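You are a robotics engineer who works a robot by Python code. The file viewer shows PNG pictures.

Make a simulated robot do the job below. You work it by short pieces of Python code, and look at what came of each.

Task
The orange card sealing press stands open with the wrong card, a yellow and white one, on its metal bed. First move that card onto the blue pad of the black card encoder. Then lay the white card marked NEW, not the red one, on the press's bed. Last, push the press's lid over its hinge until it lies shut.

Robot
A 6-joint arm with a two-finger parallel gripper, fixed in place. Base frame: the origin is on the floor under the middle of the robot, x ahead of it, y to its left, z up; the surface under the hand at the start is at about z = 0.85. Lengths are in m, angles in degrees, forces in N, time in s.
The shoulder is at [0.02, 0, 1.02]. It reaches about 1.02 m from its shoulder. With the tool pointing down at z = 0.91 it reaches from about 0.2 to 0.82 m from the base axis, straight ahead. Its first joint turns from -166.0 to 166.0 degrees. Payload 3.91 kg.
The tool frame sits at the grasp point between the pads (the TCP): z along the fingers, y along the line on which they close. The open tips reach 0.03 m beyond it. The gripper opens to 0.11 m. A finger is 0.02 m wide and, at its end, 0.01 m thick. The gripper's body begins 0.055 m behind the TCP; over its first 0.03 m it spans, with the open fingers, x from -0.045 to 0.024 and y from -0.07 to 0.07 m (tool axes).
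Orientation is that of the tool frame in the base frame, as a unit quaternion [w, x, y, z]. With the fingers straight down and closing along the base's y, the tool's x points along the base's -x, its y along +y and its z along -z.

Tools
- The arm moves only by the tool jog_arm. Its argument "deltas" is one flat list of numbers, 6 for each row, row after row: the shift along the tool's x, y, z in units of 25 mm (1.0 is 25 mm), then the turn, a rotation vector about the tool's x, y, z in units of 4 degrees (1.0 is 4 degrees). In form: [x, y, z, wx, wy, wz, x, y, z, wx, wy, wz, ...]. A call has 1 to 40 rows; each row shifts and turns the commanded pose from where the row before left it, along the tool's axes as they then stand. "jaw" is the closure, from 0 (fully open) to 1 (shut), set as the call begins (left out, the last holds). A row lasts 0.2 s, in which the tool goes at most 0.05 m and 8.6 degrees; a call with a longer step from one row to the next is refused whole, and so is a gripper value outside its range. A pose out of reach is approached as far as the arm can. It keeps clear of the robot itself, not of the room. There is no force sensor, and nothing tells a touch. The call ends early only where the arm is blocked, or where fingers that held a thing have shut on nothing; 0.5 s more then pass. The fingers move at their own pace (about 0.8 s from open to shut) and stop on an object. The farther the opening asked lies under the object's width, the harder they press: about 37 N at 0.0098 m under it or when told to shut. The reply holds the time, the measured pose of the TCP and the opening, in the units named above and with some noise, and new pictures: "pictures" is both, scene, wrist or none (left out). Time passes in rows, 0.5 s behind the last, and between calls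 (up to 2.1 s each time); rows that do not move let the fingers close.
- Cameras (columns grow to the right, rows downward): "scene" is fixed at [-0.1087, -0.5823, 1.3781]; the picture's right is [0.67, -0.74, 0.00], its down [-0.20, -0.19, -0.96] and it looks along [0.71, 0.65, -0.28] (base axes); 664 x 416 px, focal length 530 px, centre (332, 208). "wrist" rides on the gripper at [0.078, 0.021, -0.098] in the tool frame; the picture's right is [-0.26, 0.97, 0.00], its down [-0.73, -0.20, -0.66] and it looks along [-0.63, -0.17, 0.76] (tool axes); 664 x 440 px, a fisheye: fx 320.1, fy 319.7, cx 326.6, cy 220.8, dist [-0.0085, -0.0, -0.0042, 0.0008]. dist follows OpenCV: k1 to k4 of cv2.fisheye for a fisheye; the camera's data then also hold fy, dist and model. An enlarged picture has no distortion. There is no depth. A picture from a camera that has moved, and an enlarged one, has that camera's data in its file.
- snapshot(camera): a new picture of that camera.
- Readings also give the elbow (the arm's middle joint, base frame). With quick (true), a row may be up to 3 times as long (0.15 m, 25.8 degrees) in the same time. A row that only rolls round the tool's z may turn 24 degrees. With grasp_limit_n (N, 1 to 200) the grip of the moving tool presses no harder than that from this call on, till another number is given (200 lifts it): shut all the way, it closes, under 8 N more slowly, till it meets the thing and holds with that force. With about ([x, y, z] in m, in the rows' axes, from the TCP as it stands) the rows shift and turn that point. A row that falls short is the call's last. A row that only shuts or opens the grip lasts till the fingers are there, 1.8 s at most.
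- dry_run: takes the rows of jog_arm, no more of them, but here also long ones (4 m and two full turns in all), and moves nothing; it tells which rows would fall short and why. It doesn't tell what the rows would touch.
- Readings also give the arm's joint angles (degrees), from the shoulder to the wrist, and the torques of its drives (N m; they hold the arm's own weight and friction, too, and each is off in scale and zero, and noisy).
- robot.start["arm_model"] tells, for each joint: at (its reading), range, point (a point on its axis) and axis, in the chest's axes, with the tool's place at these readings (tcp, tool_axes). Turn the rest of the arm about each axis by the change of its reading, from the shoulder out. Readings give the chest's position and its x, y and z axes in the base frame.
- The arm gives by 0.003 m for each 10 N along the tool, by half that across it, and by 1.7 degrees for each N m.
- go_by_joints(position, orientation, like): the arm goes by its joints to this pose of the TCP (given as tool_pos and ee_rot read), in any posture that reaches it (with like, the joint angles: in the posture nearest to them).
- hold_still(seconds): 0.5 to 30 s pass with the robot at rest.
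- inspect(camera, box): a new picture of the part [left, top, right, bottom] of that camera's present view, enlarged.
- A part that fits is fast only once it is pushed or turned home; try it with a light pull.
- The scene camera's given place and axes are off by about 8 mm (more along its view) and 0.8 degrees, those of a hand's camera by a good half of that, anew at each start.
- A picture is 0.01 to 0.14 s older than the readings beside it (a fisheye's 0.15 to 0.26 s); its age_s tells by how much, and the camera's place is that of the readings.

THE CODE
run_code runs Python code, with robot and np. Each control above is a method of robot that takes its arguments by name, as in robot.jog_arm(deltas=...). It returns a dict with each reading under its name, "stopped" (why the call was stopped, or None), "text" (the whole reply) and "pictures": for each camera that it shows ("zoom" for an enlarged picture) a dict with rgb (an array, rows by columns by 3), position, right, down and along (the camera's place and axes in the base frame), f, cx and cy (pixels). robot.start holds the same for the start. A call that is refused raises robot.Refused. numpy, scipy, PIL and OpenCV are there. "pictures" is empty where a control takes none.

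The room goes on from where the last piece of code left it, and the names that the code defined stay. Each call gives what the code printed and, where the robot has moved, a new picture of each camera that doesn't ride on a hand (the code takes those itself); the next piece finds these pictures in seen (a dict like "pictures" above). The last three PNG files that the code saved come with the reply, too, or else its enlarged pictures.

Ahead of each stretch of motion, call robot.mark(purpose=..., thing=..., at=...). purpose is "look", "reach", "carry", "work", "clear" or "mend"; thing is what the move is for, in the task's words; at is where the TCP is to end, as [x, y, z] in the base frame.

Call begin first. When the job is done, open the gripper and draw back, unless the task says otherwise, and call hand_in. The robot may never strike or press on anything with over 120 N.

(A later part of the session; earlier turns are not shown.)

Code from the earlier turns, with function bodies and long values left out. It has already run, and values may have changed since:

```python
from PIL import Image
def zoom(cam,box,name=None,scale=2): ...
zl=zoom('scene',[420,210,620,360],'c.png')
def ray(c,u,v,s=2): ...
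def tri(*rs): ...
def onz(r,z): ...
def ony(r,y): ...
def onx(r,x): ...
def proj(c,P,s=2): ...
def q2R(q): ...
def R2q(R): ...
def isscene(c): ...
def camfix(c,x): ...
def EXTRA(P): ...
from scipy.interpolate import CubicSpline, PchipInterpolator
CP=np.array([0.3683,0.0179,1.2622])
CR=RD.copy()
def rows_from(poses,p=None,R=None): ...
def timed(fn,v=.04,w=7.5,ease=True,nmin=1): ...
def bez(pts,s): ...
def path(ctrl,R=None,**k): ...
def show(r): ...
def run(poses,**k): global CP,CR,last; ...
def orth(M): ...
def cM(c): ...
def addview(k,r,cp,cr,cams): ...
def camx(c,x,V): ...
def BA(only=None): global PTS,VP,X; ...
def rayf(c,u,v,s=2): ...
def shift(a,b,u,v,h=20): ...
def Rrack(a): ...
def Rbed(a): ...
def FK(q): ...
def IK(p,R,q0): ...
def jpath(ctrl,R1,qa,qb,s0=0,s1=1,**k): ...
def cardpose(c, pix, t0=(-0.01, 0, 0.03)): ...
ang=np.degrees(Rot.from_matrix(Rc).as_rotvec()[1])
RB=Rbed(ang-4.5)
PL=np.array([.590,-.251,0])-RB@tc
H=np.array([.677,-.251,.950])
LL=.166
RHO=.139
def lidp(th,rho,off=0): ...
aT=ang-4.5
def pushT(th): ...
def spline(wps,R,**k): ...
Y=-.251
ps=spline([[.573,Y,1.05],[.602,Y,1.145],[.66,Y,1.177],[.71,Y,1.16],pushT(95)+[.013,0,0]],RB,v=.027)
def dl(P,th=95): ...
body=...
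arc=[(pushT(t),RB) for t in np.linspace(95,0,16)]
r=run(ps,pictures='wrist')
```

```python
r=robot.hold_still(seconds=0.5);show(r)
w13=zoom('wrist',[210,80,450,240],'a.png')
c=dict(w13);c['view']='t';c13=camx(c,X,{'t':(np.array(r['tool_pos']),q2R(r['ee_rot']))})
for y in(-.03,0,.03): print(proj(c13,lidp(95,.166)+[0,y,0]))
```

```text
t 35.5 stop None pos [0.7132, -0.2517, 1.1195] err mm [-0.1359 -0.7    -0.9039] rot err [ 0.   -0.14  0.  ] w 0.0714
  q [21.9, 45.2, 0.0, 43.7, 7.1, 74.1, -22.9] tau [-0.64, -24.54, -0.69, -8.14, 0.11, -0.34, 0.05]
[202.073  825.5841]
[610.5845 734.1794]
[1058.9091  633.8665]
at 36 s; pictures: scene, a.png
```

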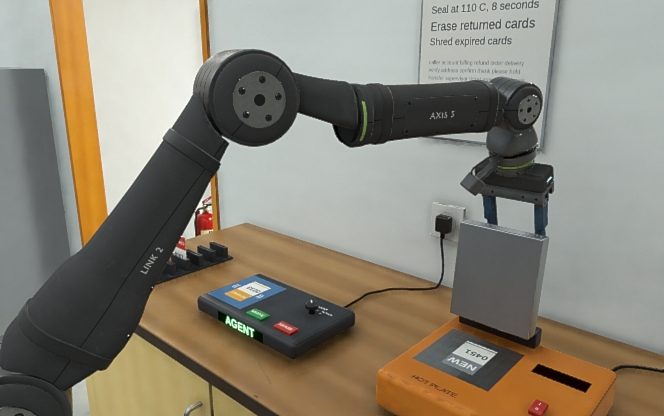

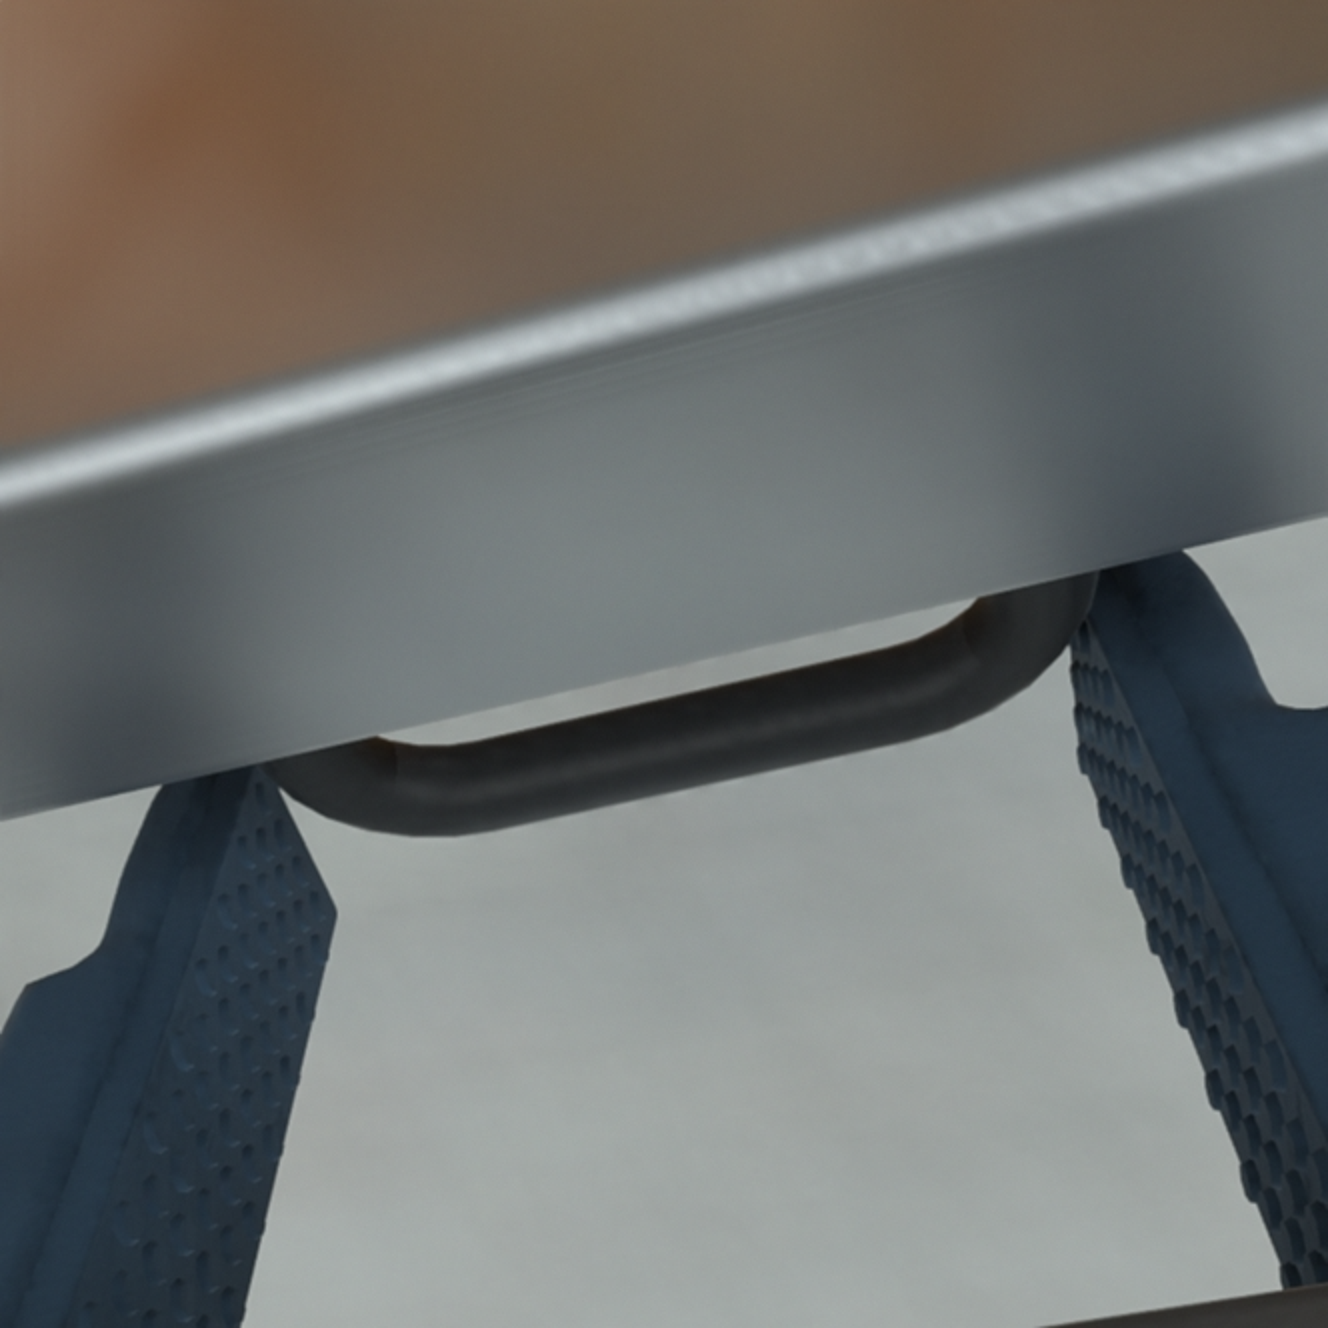

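```python
robot.mark(purpose='work',thing="press's lid",at=[float(a) for a in pushT(0)])
ps=[(pushT(95)+[d,0,0],RB) for d in(.010,.005,0)]+[(pushT(t),RB) for t in (92,88,84,80,76,72,67,62,57,52,48,45)]
r=run(ps,jaw=0.145,pictures='wrist')
Image.fromarray(r['pictures']['wrist']['rgb']).resize((1328,880),Image.BICUBIC).save('a.png')
s14=zoom('scene',[370,220,664,410],'b.png')
cs=camx(s14,X,VP)
for th in(45,0): print([proj(cs,lidp(th,rho,off)+[0,-.07,0]) for rho in(0,.168) for off in(0,-.03)])
```

```text
t 38.9 stop None pos [0.5785, -0.251, 1.0785] err mm [-0.6115  0.     -0.461 ] rot err [ 0.09 -0.25  0.13] w 0.0943
  q [27.1, 28.6, 0.0, 76.1, 9.8, 59.2, -31.0] tau [-0.06, -18.29, -0.61, -6.82, -0.04, 0.0, 0.02]
[array([763.0653, 503.4087]), array([733.9828, 576.9496]), array([657.895 , 310.8621]), array([622.7823, 393.8182])]
[array([763.0653, 503.4087]), array([754.2639, 575.1233]), array([555.9997, 701.8103]), array([548.0876, 782.866 ])]
at 39 s; pictures: scene, a.png, b.png
```

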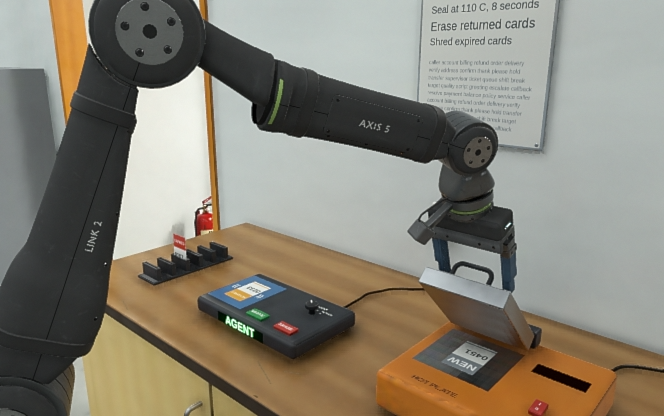

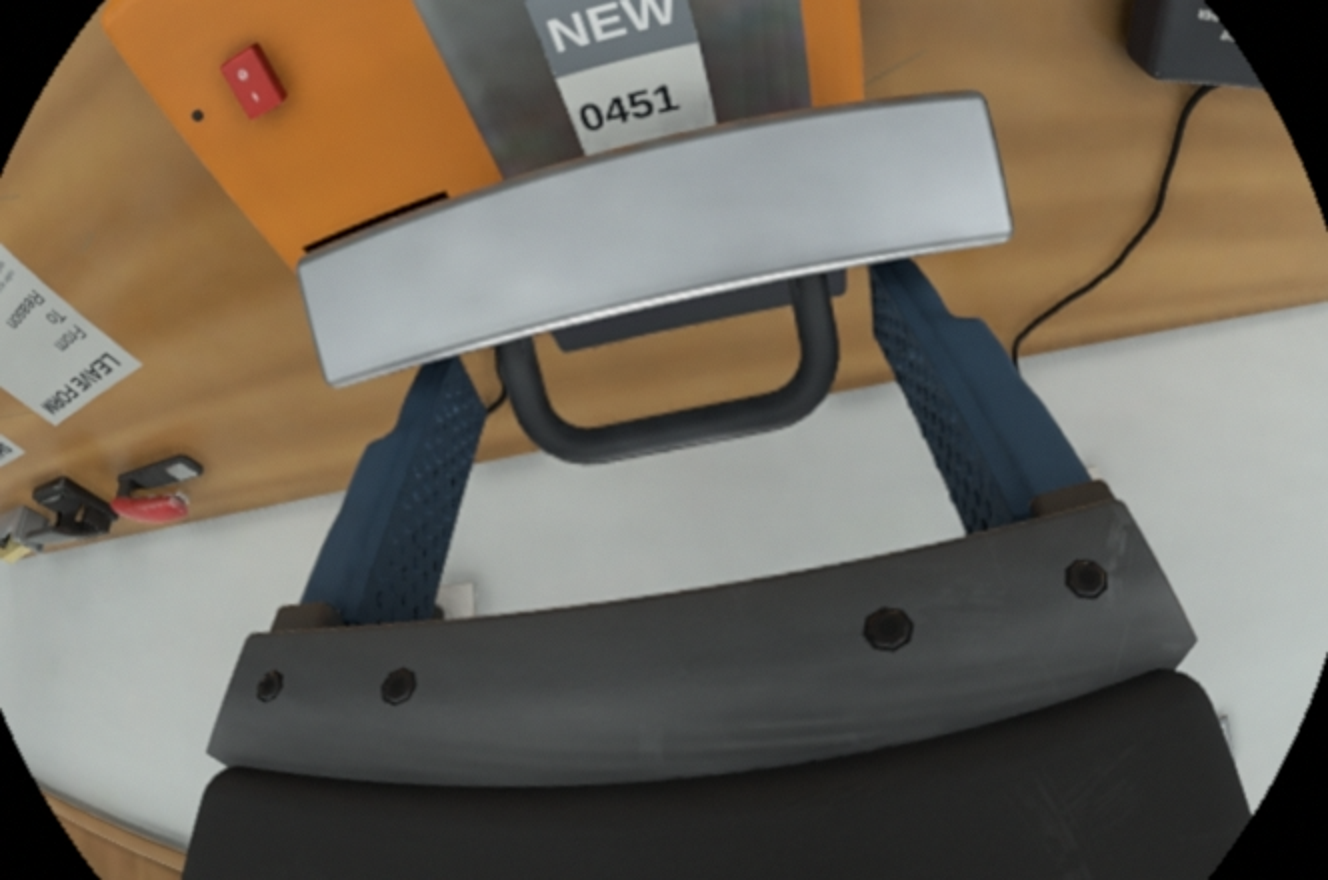

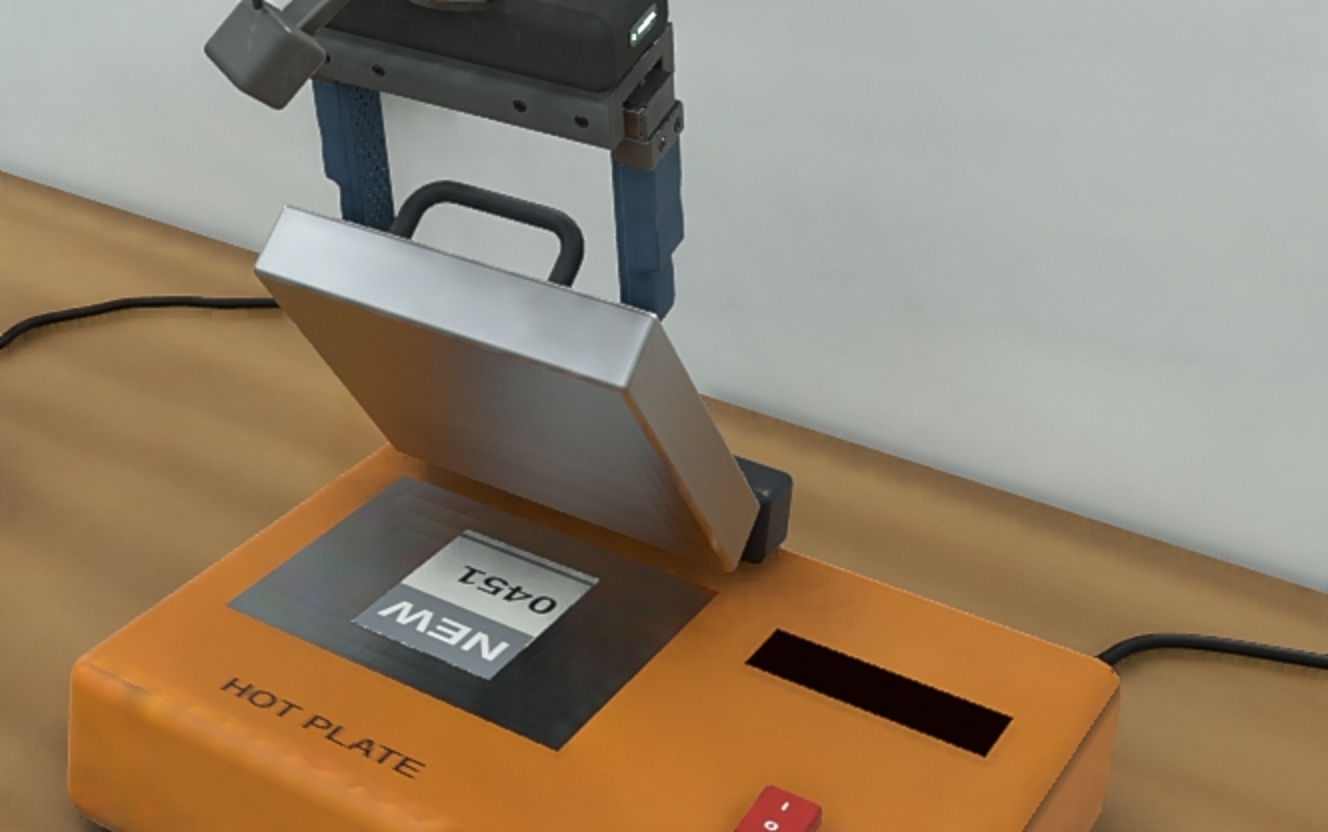

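```python
ps=[(pushT(t),RB) for t in (42,37,31,25,19,14,9,5,2.5,1,0)]
r=run(ps,pictures='wrist')
Image.fromarray(r['pictures']['wrist']['rgb']).resize((1328,880),Image.BICUBIC).save('a.png')
s15=zoom('scene',[390,305,560,411],'b.png')
cs=camx(s15,X,VP)
print([proj(cs,lidp(0,rho,off)+[0,-.07,0]) for rho in(0,.168) for off in(0,-.03)])
```

```text
t 41.4 stop None pos [0.539, -0.2521, 0.9831] err mm [ 0.6006 -1.1     2.4269] rot err [-0.11 -0.14 -0.02] w 0.094
  q [29.1, 30.2, 0.0, 89.0, 12.5, 45.3, -36.7] tau [0.37, -14.66, -0.59, -4.63, -0.07, -0.19, 0.0]
[array([1132.6658,  236.0759]), array([1116.9647,  364.0089]), array([763.2769, 590.0087]), array([749.1626, 734.6057])]
at 41 s; pictures: scene, a.png, b.png
```

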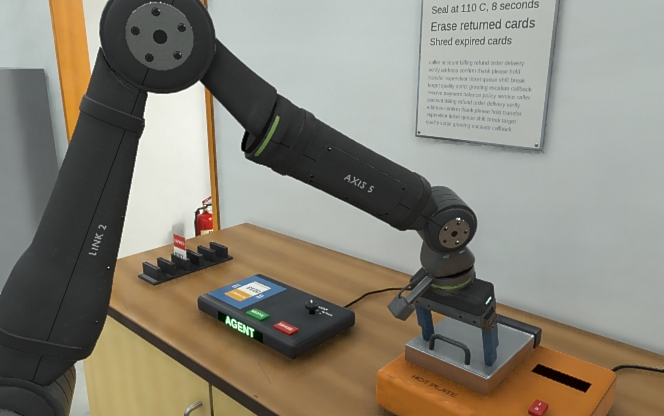

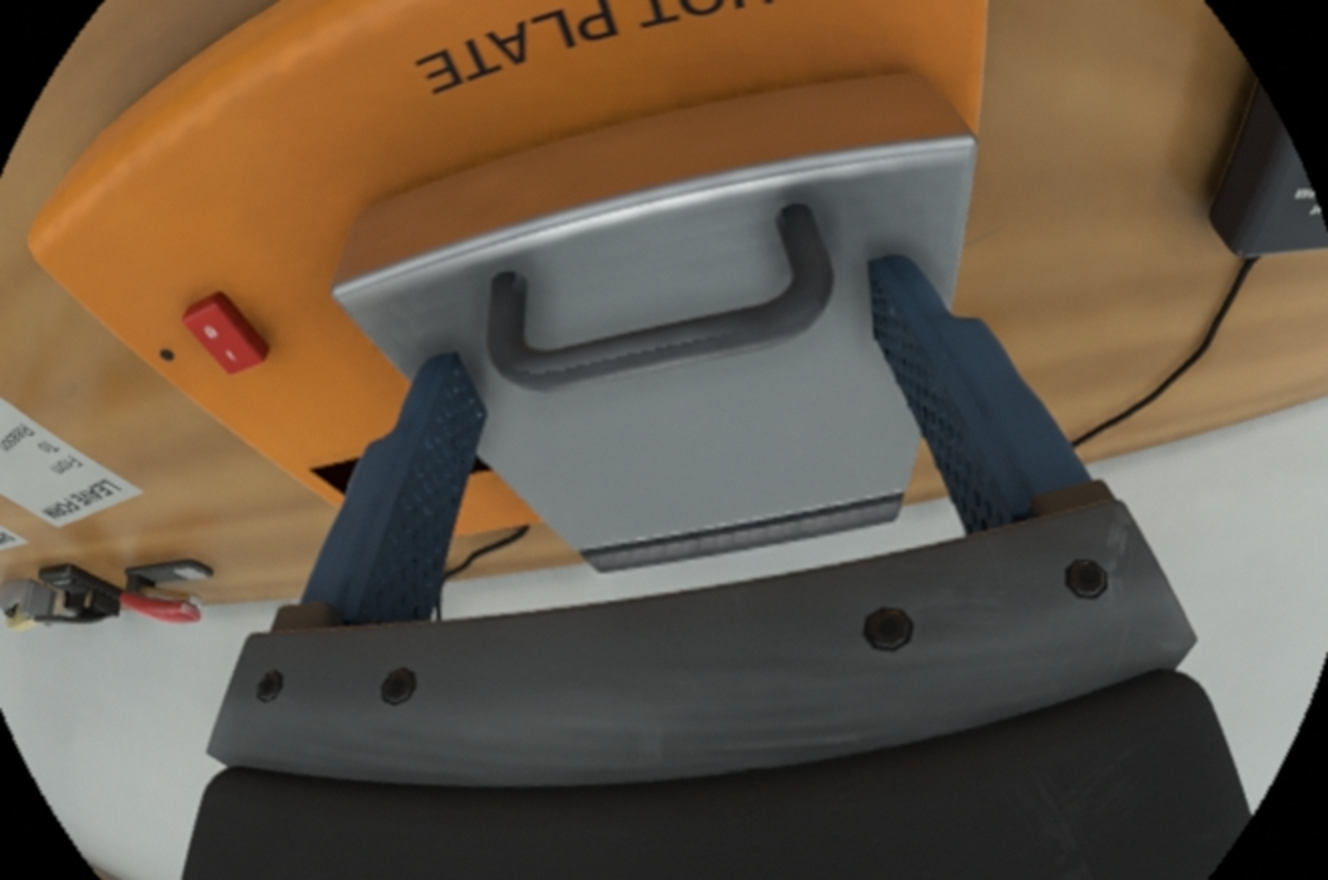

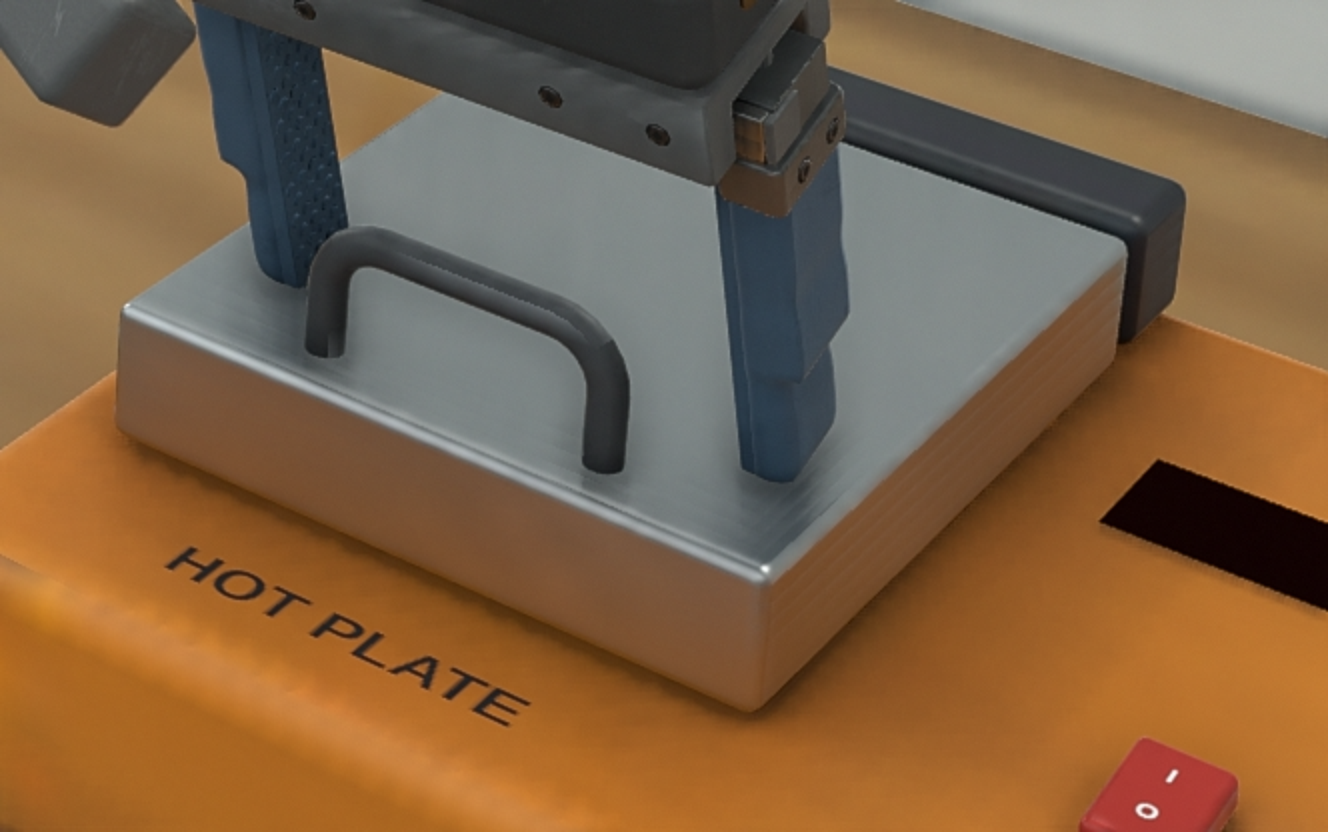

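```python
r=run([(CP+[0,0,-.0025],RB)],pictures='none')
s16=zoom('scene',[390,305,560,411],'b.png')
print(shift(s15,s16,766,572),shift(s15,s16,126,308))
for q in [(766,572),(1124,243),(755,712),(1115,360)]: print(ony(rayf(s16,*q),-.3205))
```

```text
t 41.9 stop None pos [0.5389, -0.2521, 0.9831] err mm [ 0.5006 -1.1     4.9269] rot err [ 0.   -0.36  0.  ] w 0.094
  q [29.1, 30.1, 0.0, 89.1, 12.6, 45.2, -36.8] tau [0.49, -11.82, -0.8, -2.57, -0.27, -0.09, -0.04]
[-0.0137 -0.0517] [ 0.019  -0.0417]
[ 0.5106 -0.3205  0.9527]
[ 0.6738 -0.3205  0.9495]
[ 0.5118 -0.3205  0.923 ]
[ 0.677  -0.3205  0.9207]
at 42 s; pictures: scene, b.png
```

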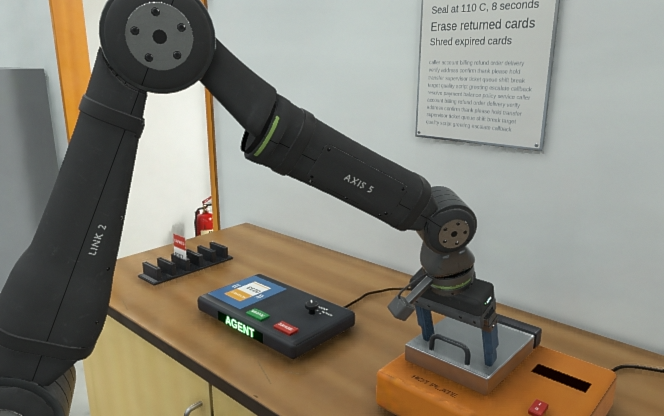

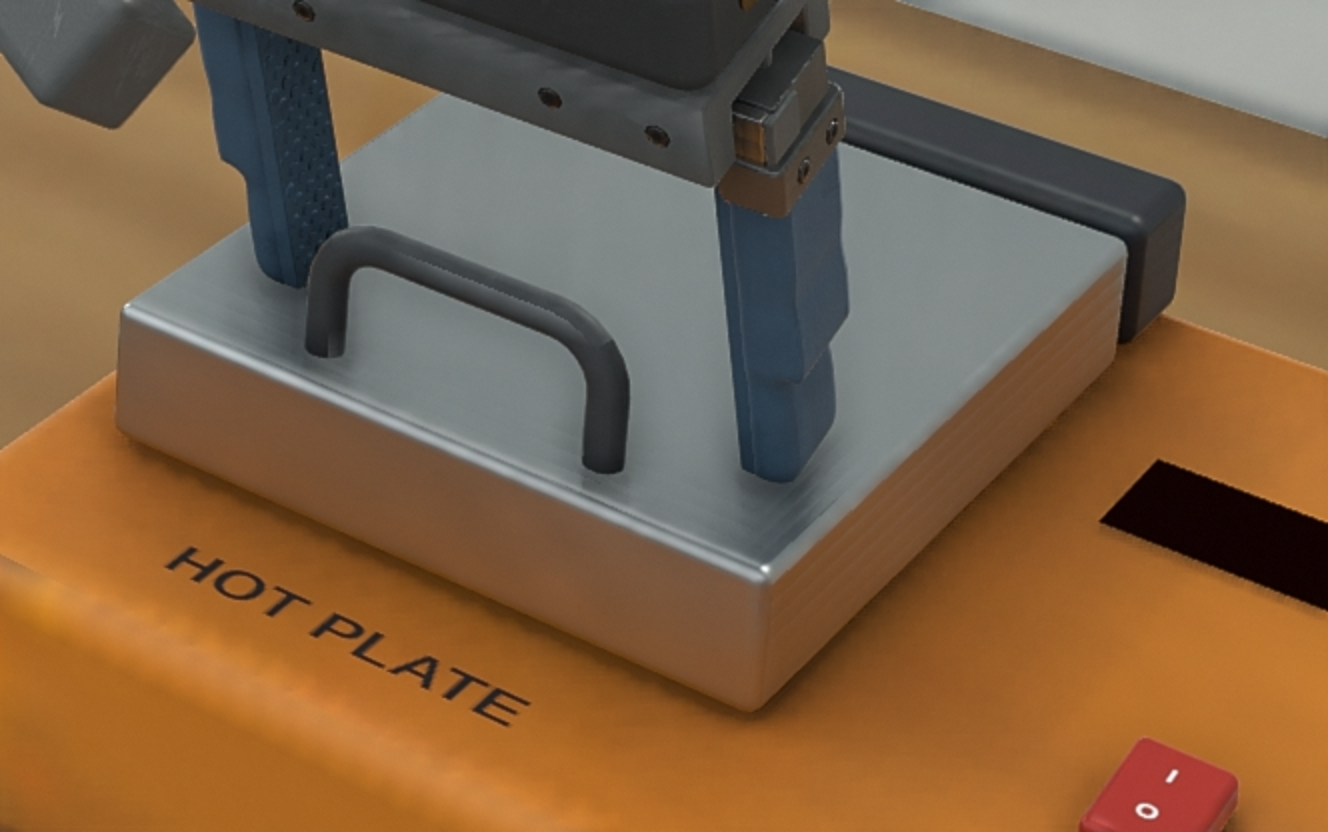

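```python
tg=[0.47,-0.24,1.13]
robot.mark(purpose='clear',thing="press's lid",at=tg)
r=run(path([CP+[0,0,.09],tg],RB,v=.035),jaw=0,pictures='none')
s17=zoom('scene',[390,305,560,411],'a.png')
s18=zoom('scene',[125,215,375,370],'b.png')
print(shift(s15,s17,766,572),shift(s15,s17,126,308))
```

```text
t 43.7 stop None pos [0.4698, -0.2404, 1.1305] err mm [-0.2 -0.4  0.5] rot err [ 0.   -0.36  0.  ] w 0.1099
  q [32.0, 13.4, 0.0, 88.3, 10.9, 62.7, -35.7] tau [-0.83, -12.55, -0.52, -7.89, 0.05, -0.2, 0.07]
[-0.4155 -0.4806] [-0.016   0.7392]
at 44 s; pictures: scene, a.png, b.png
```

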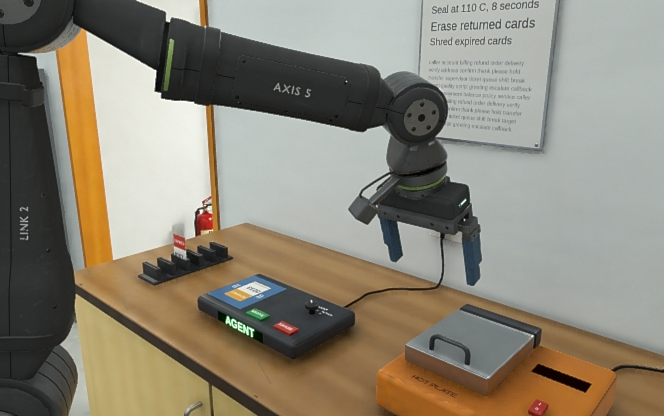

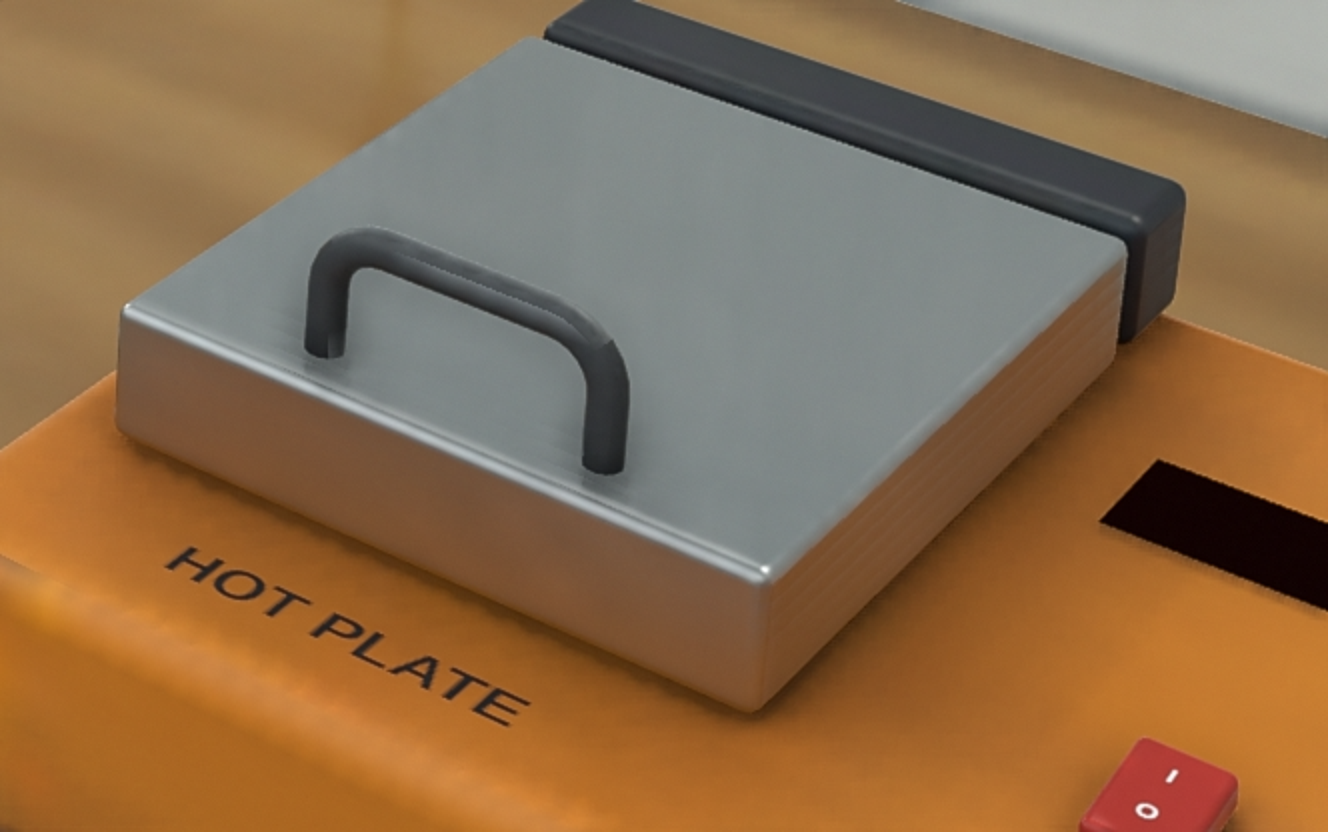

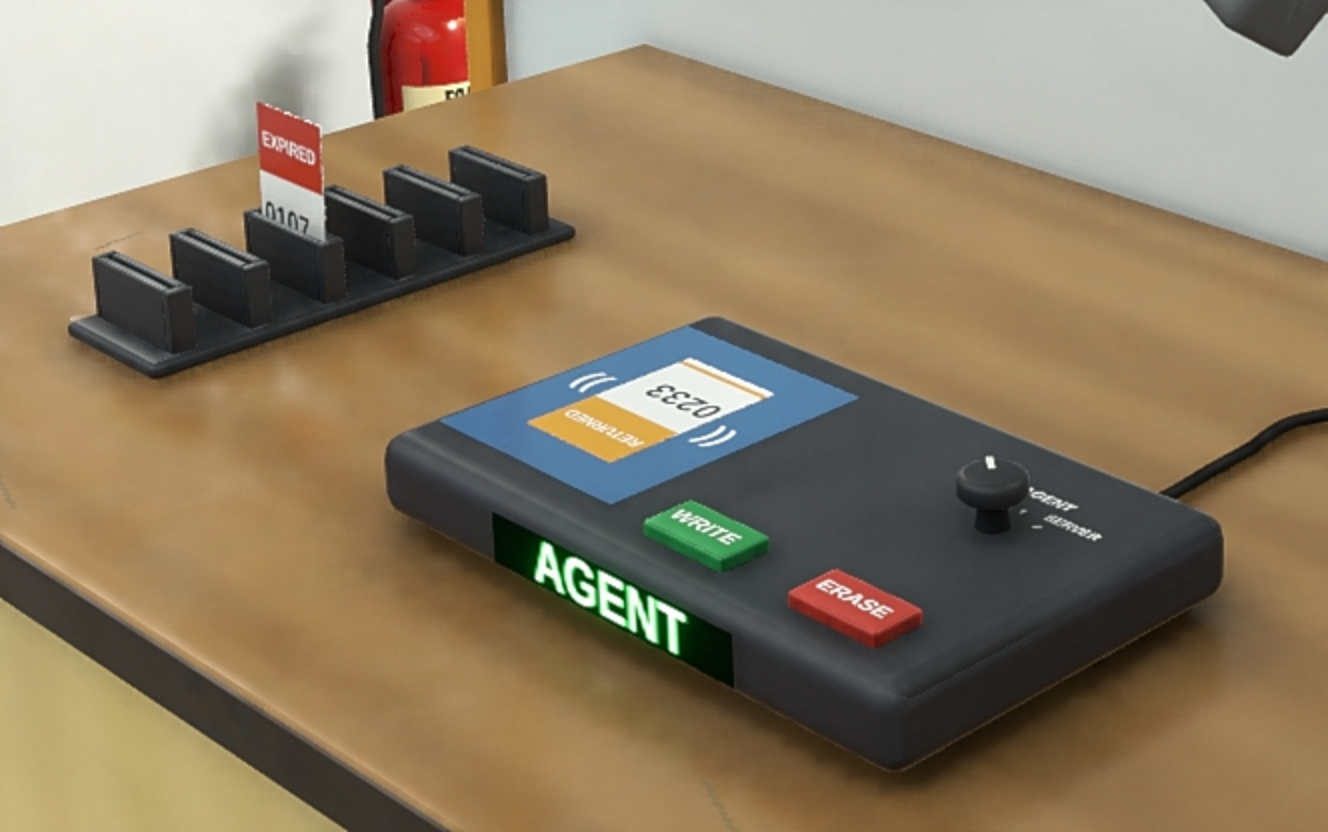

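Request:
hand_in()

```text
Handed in.
```

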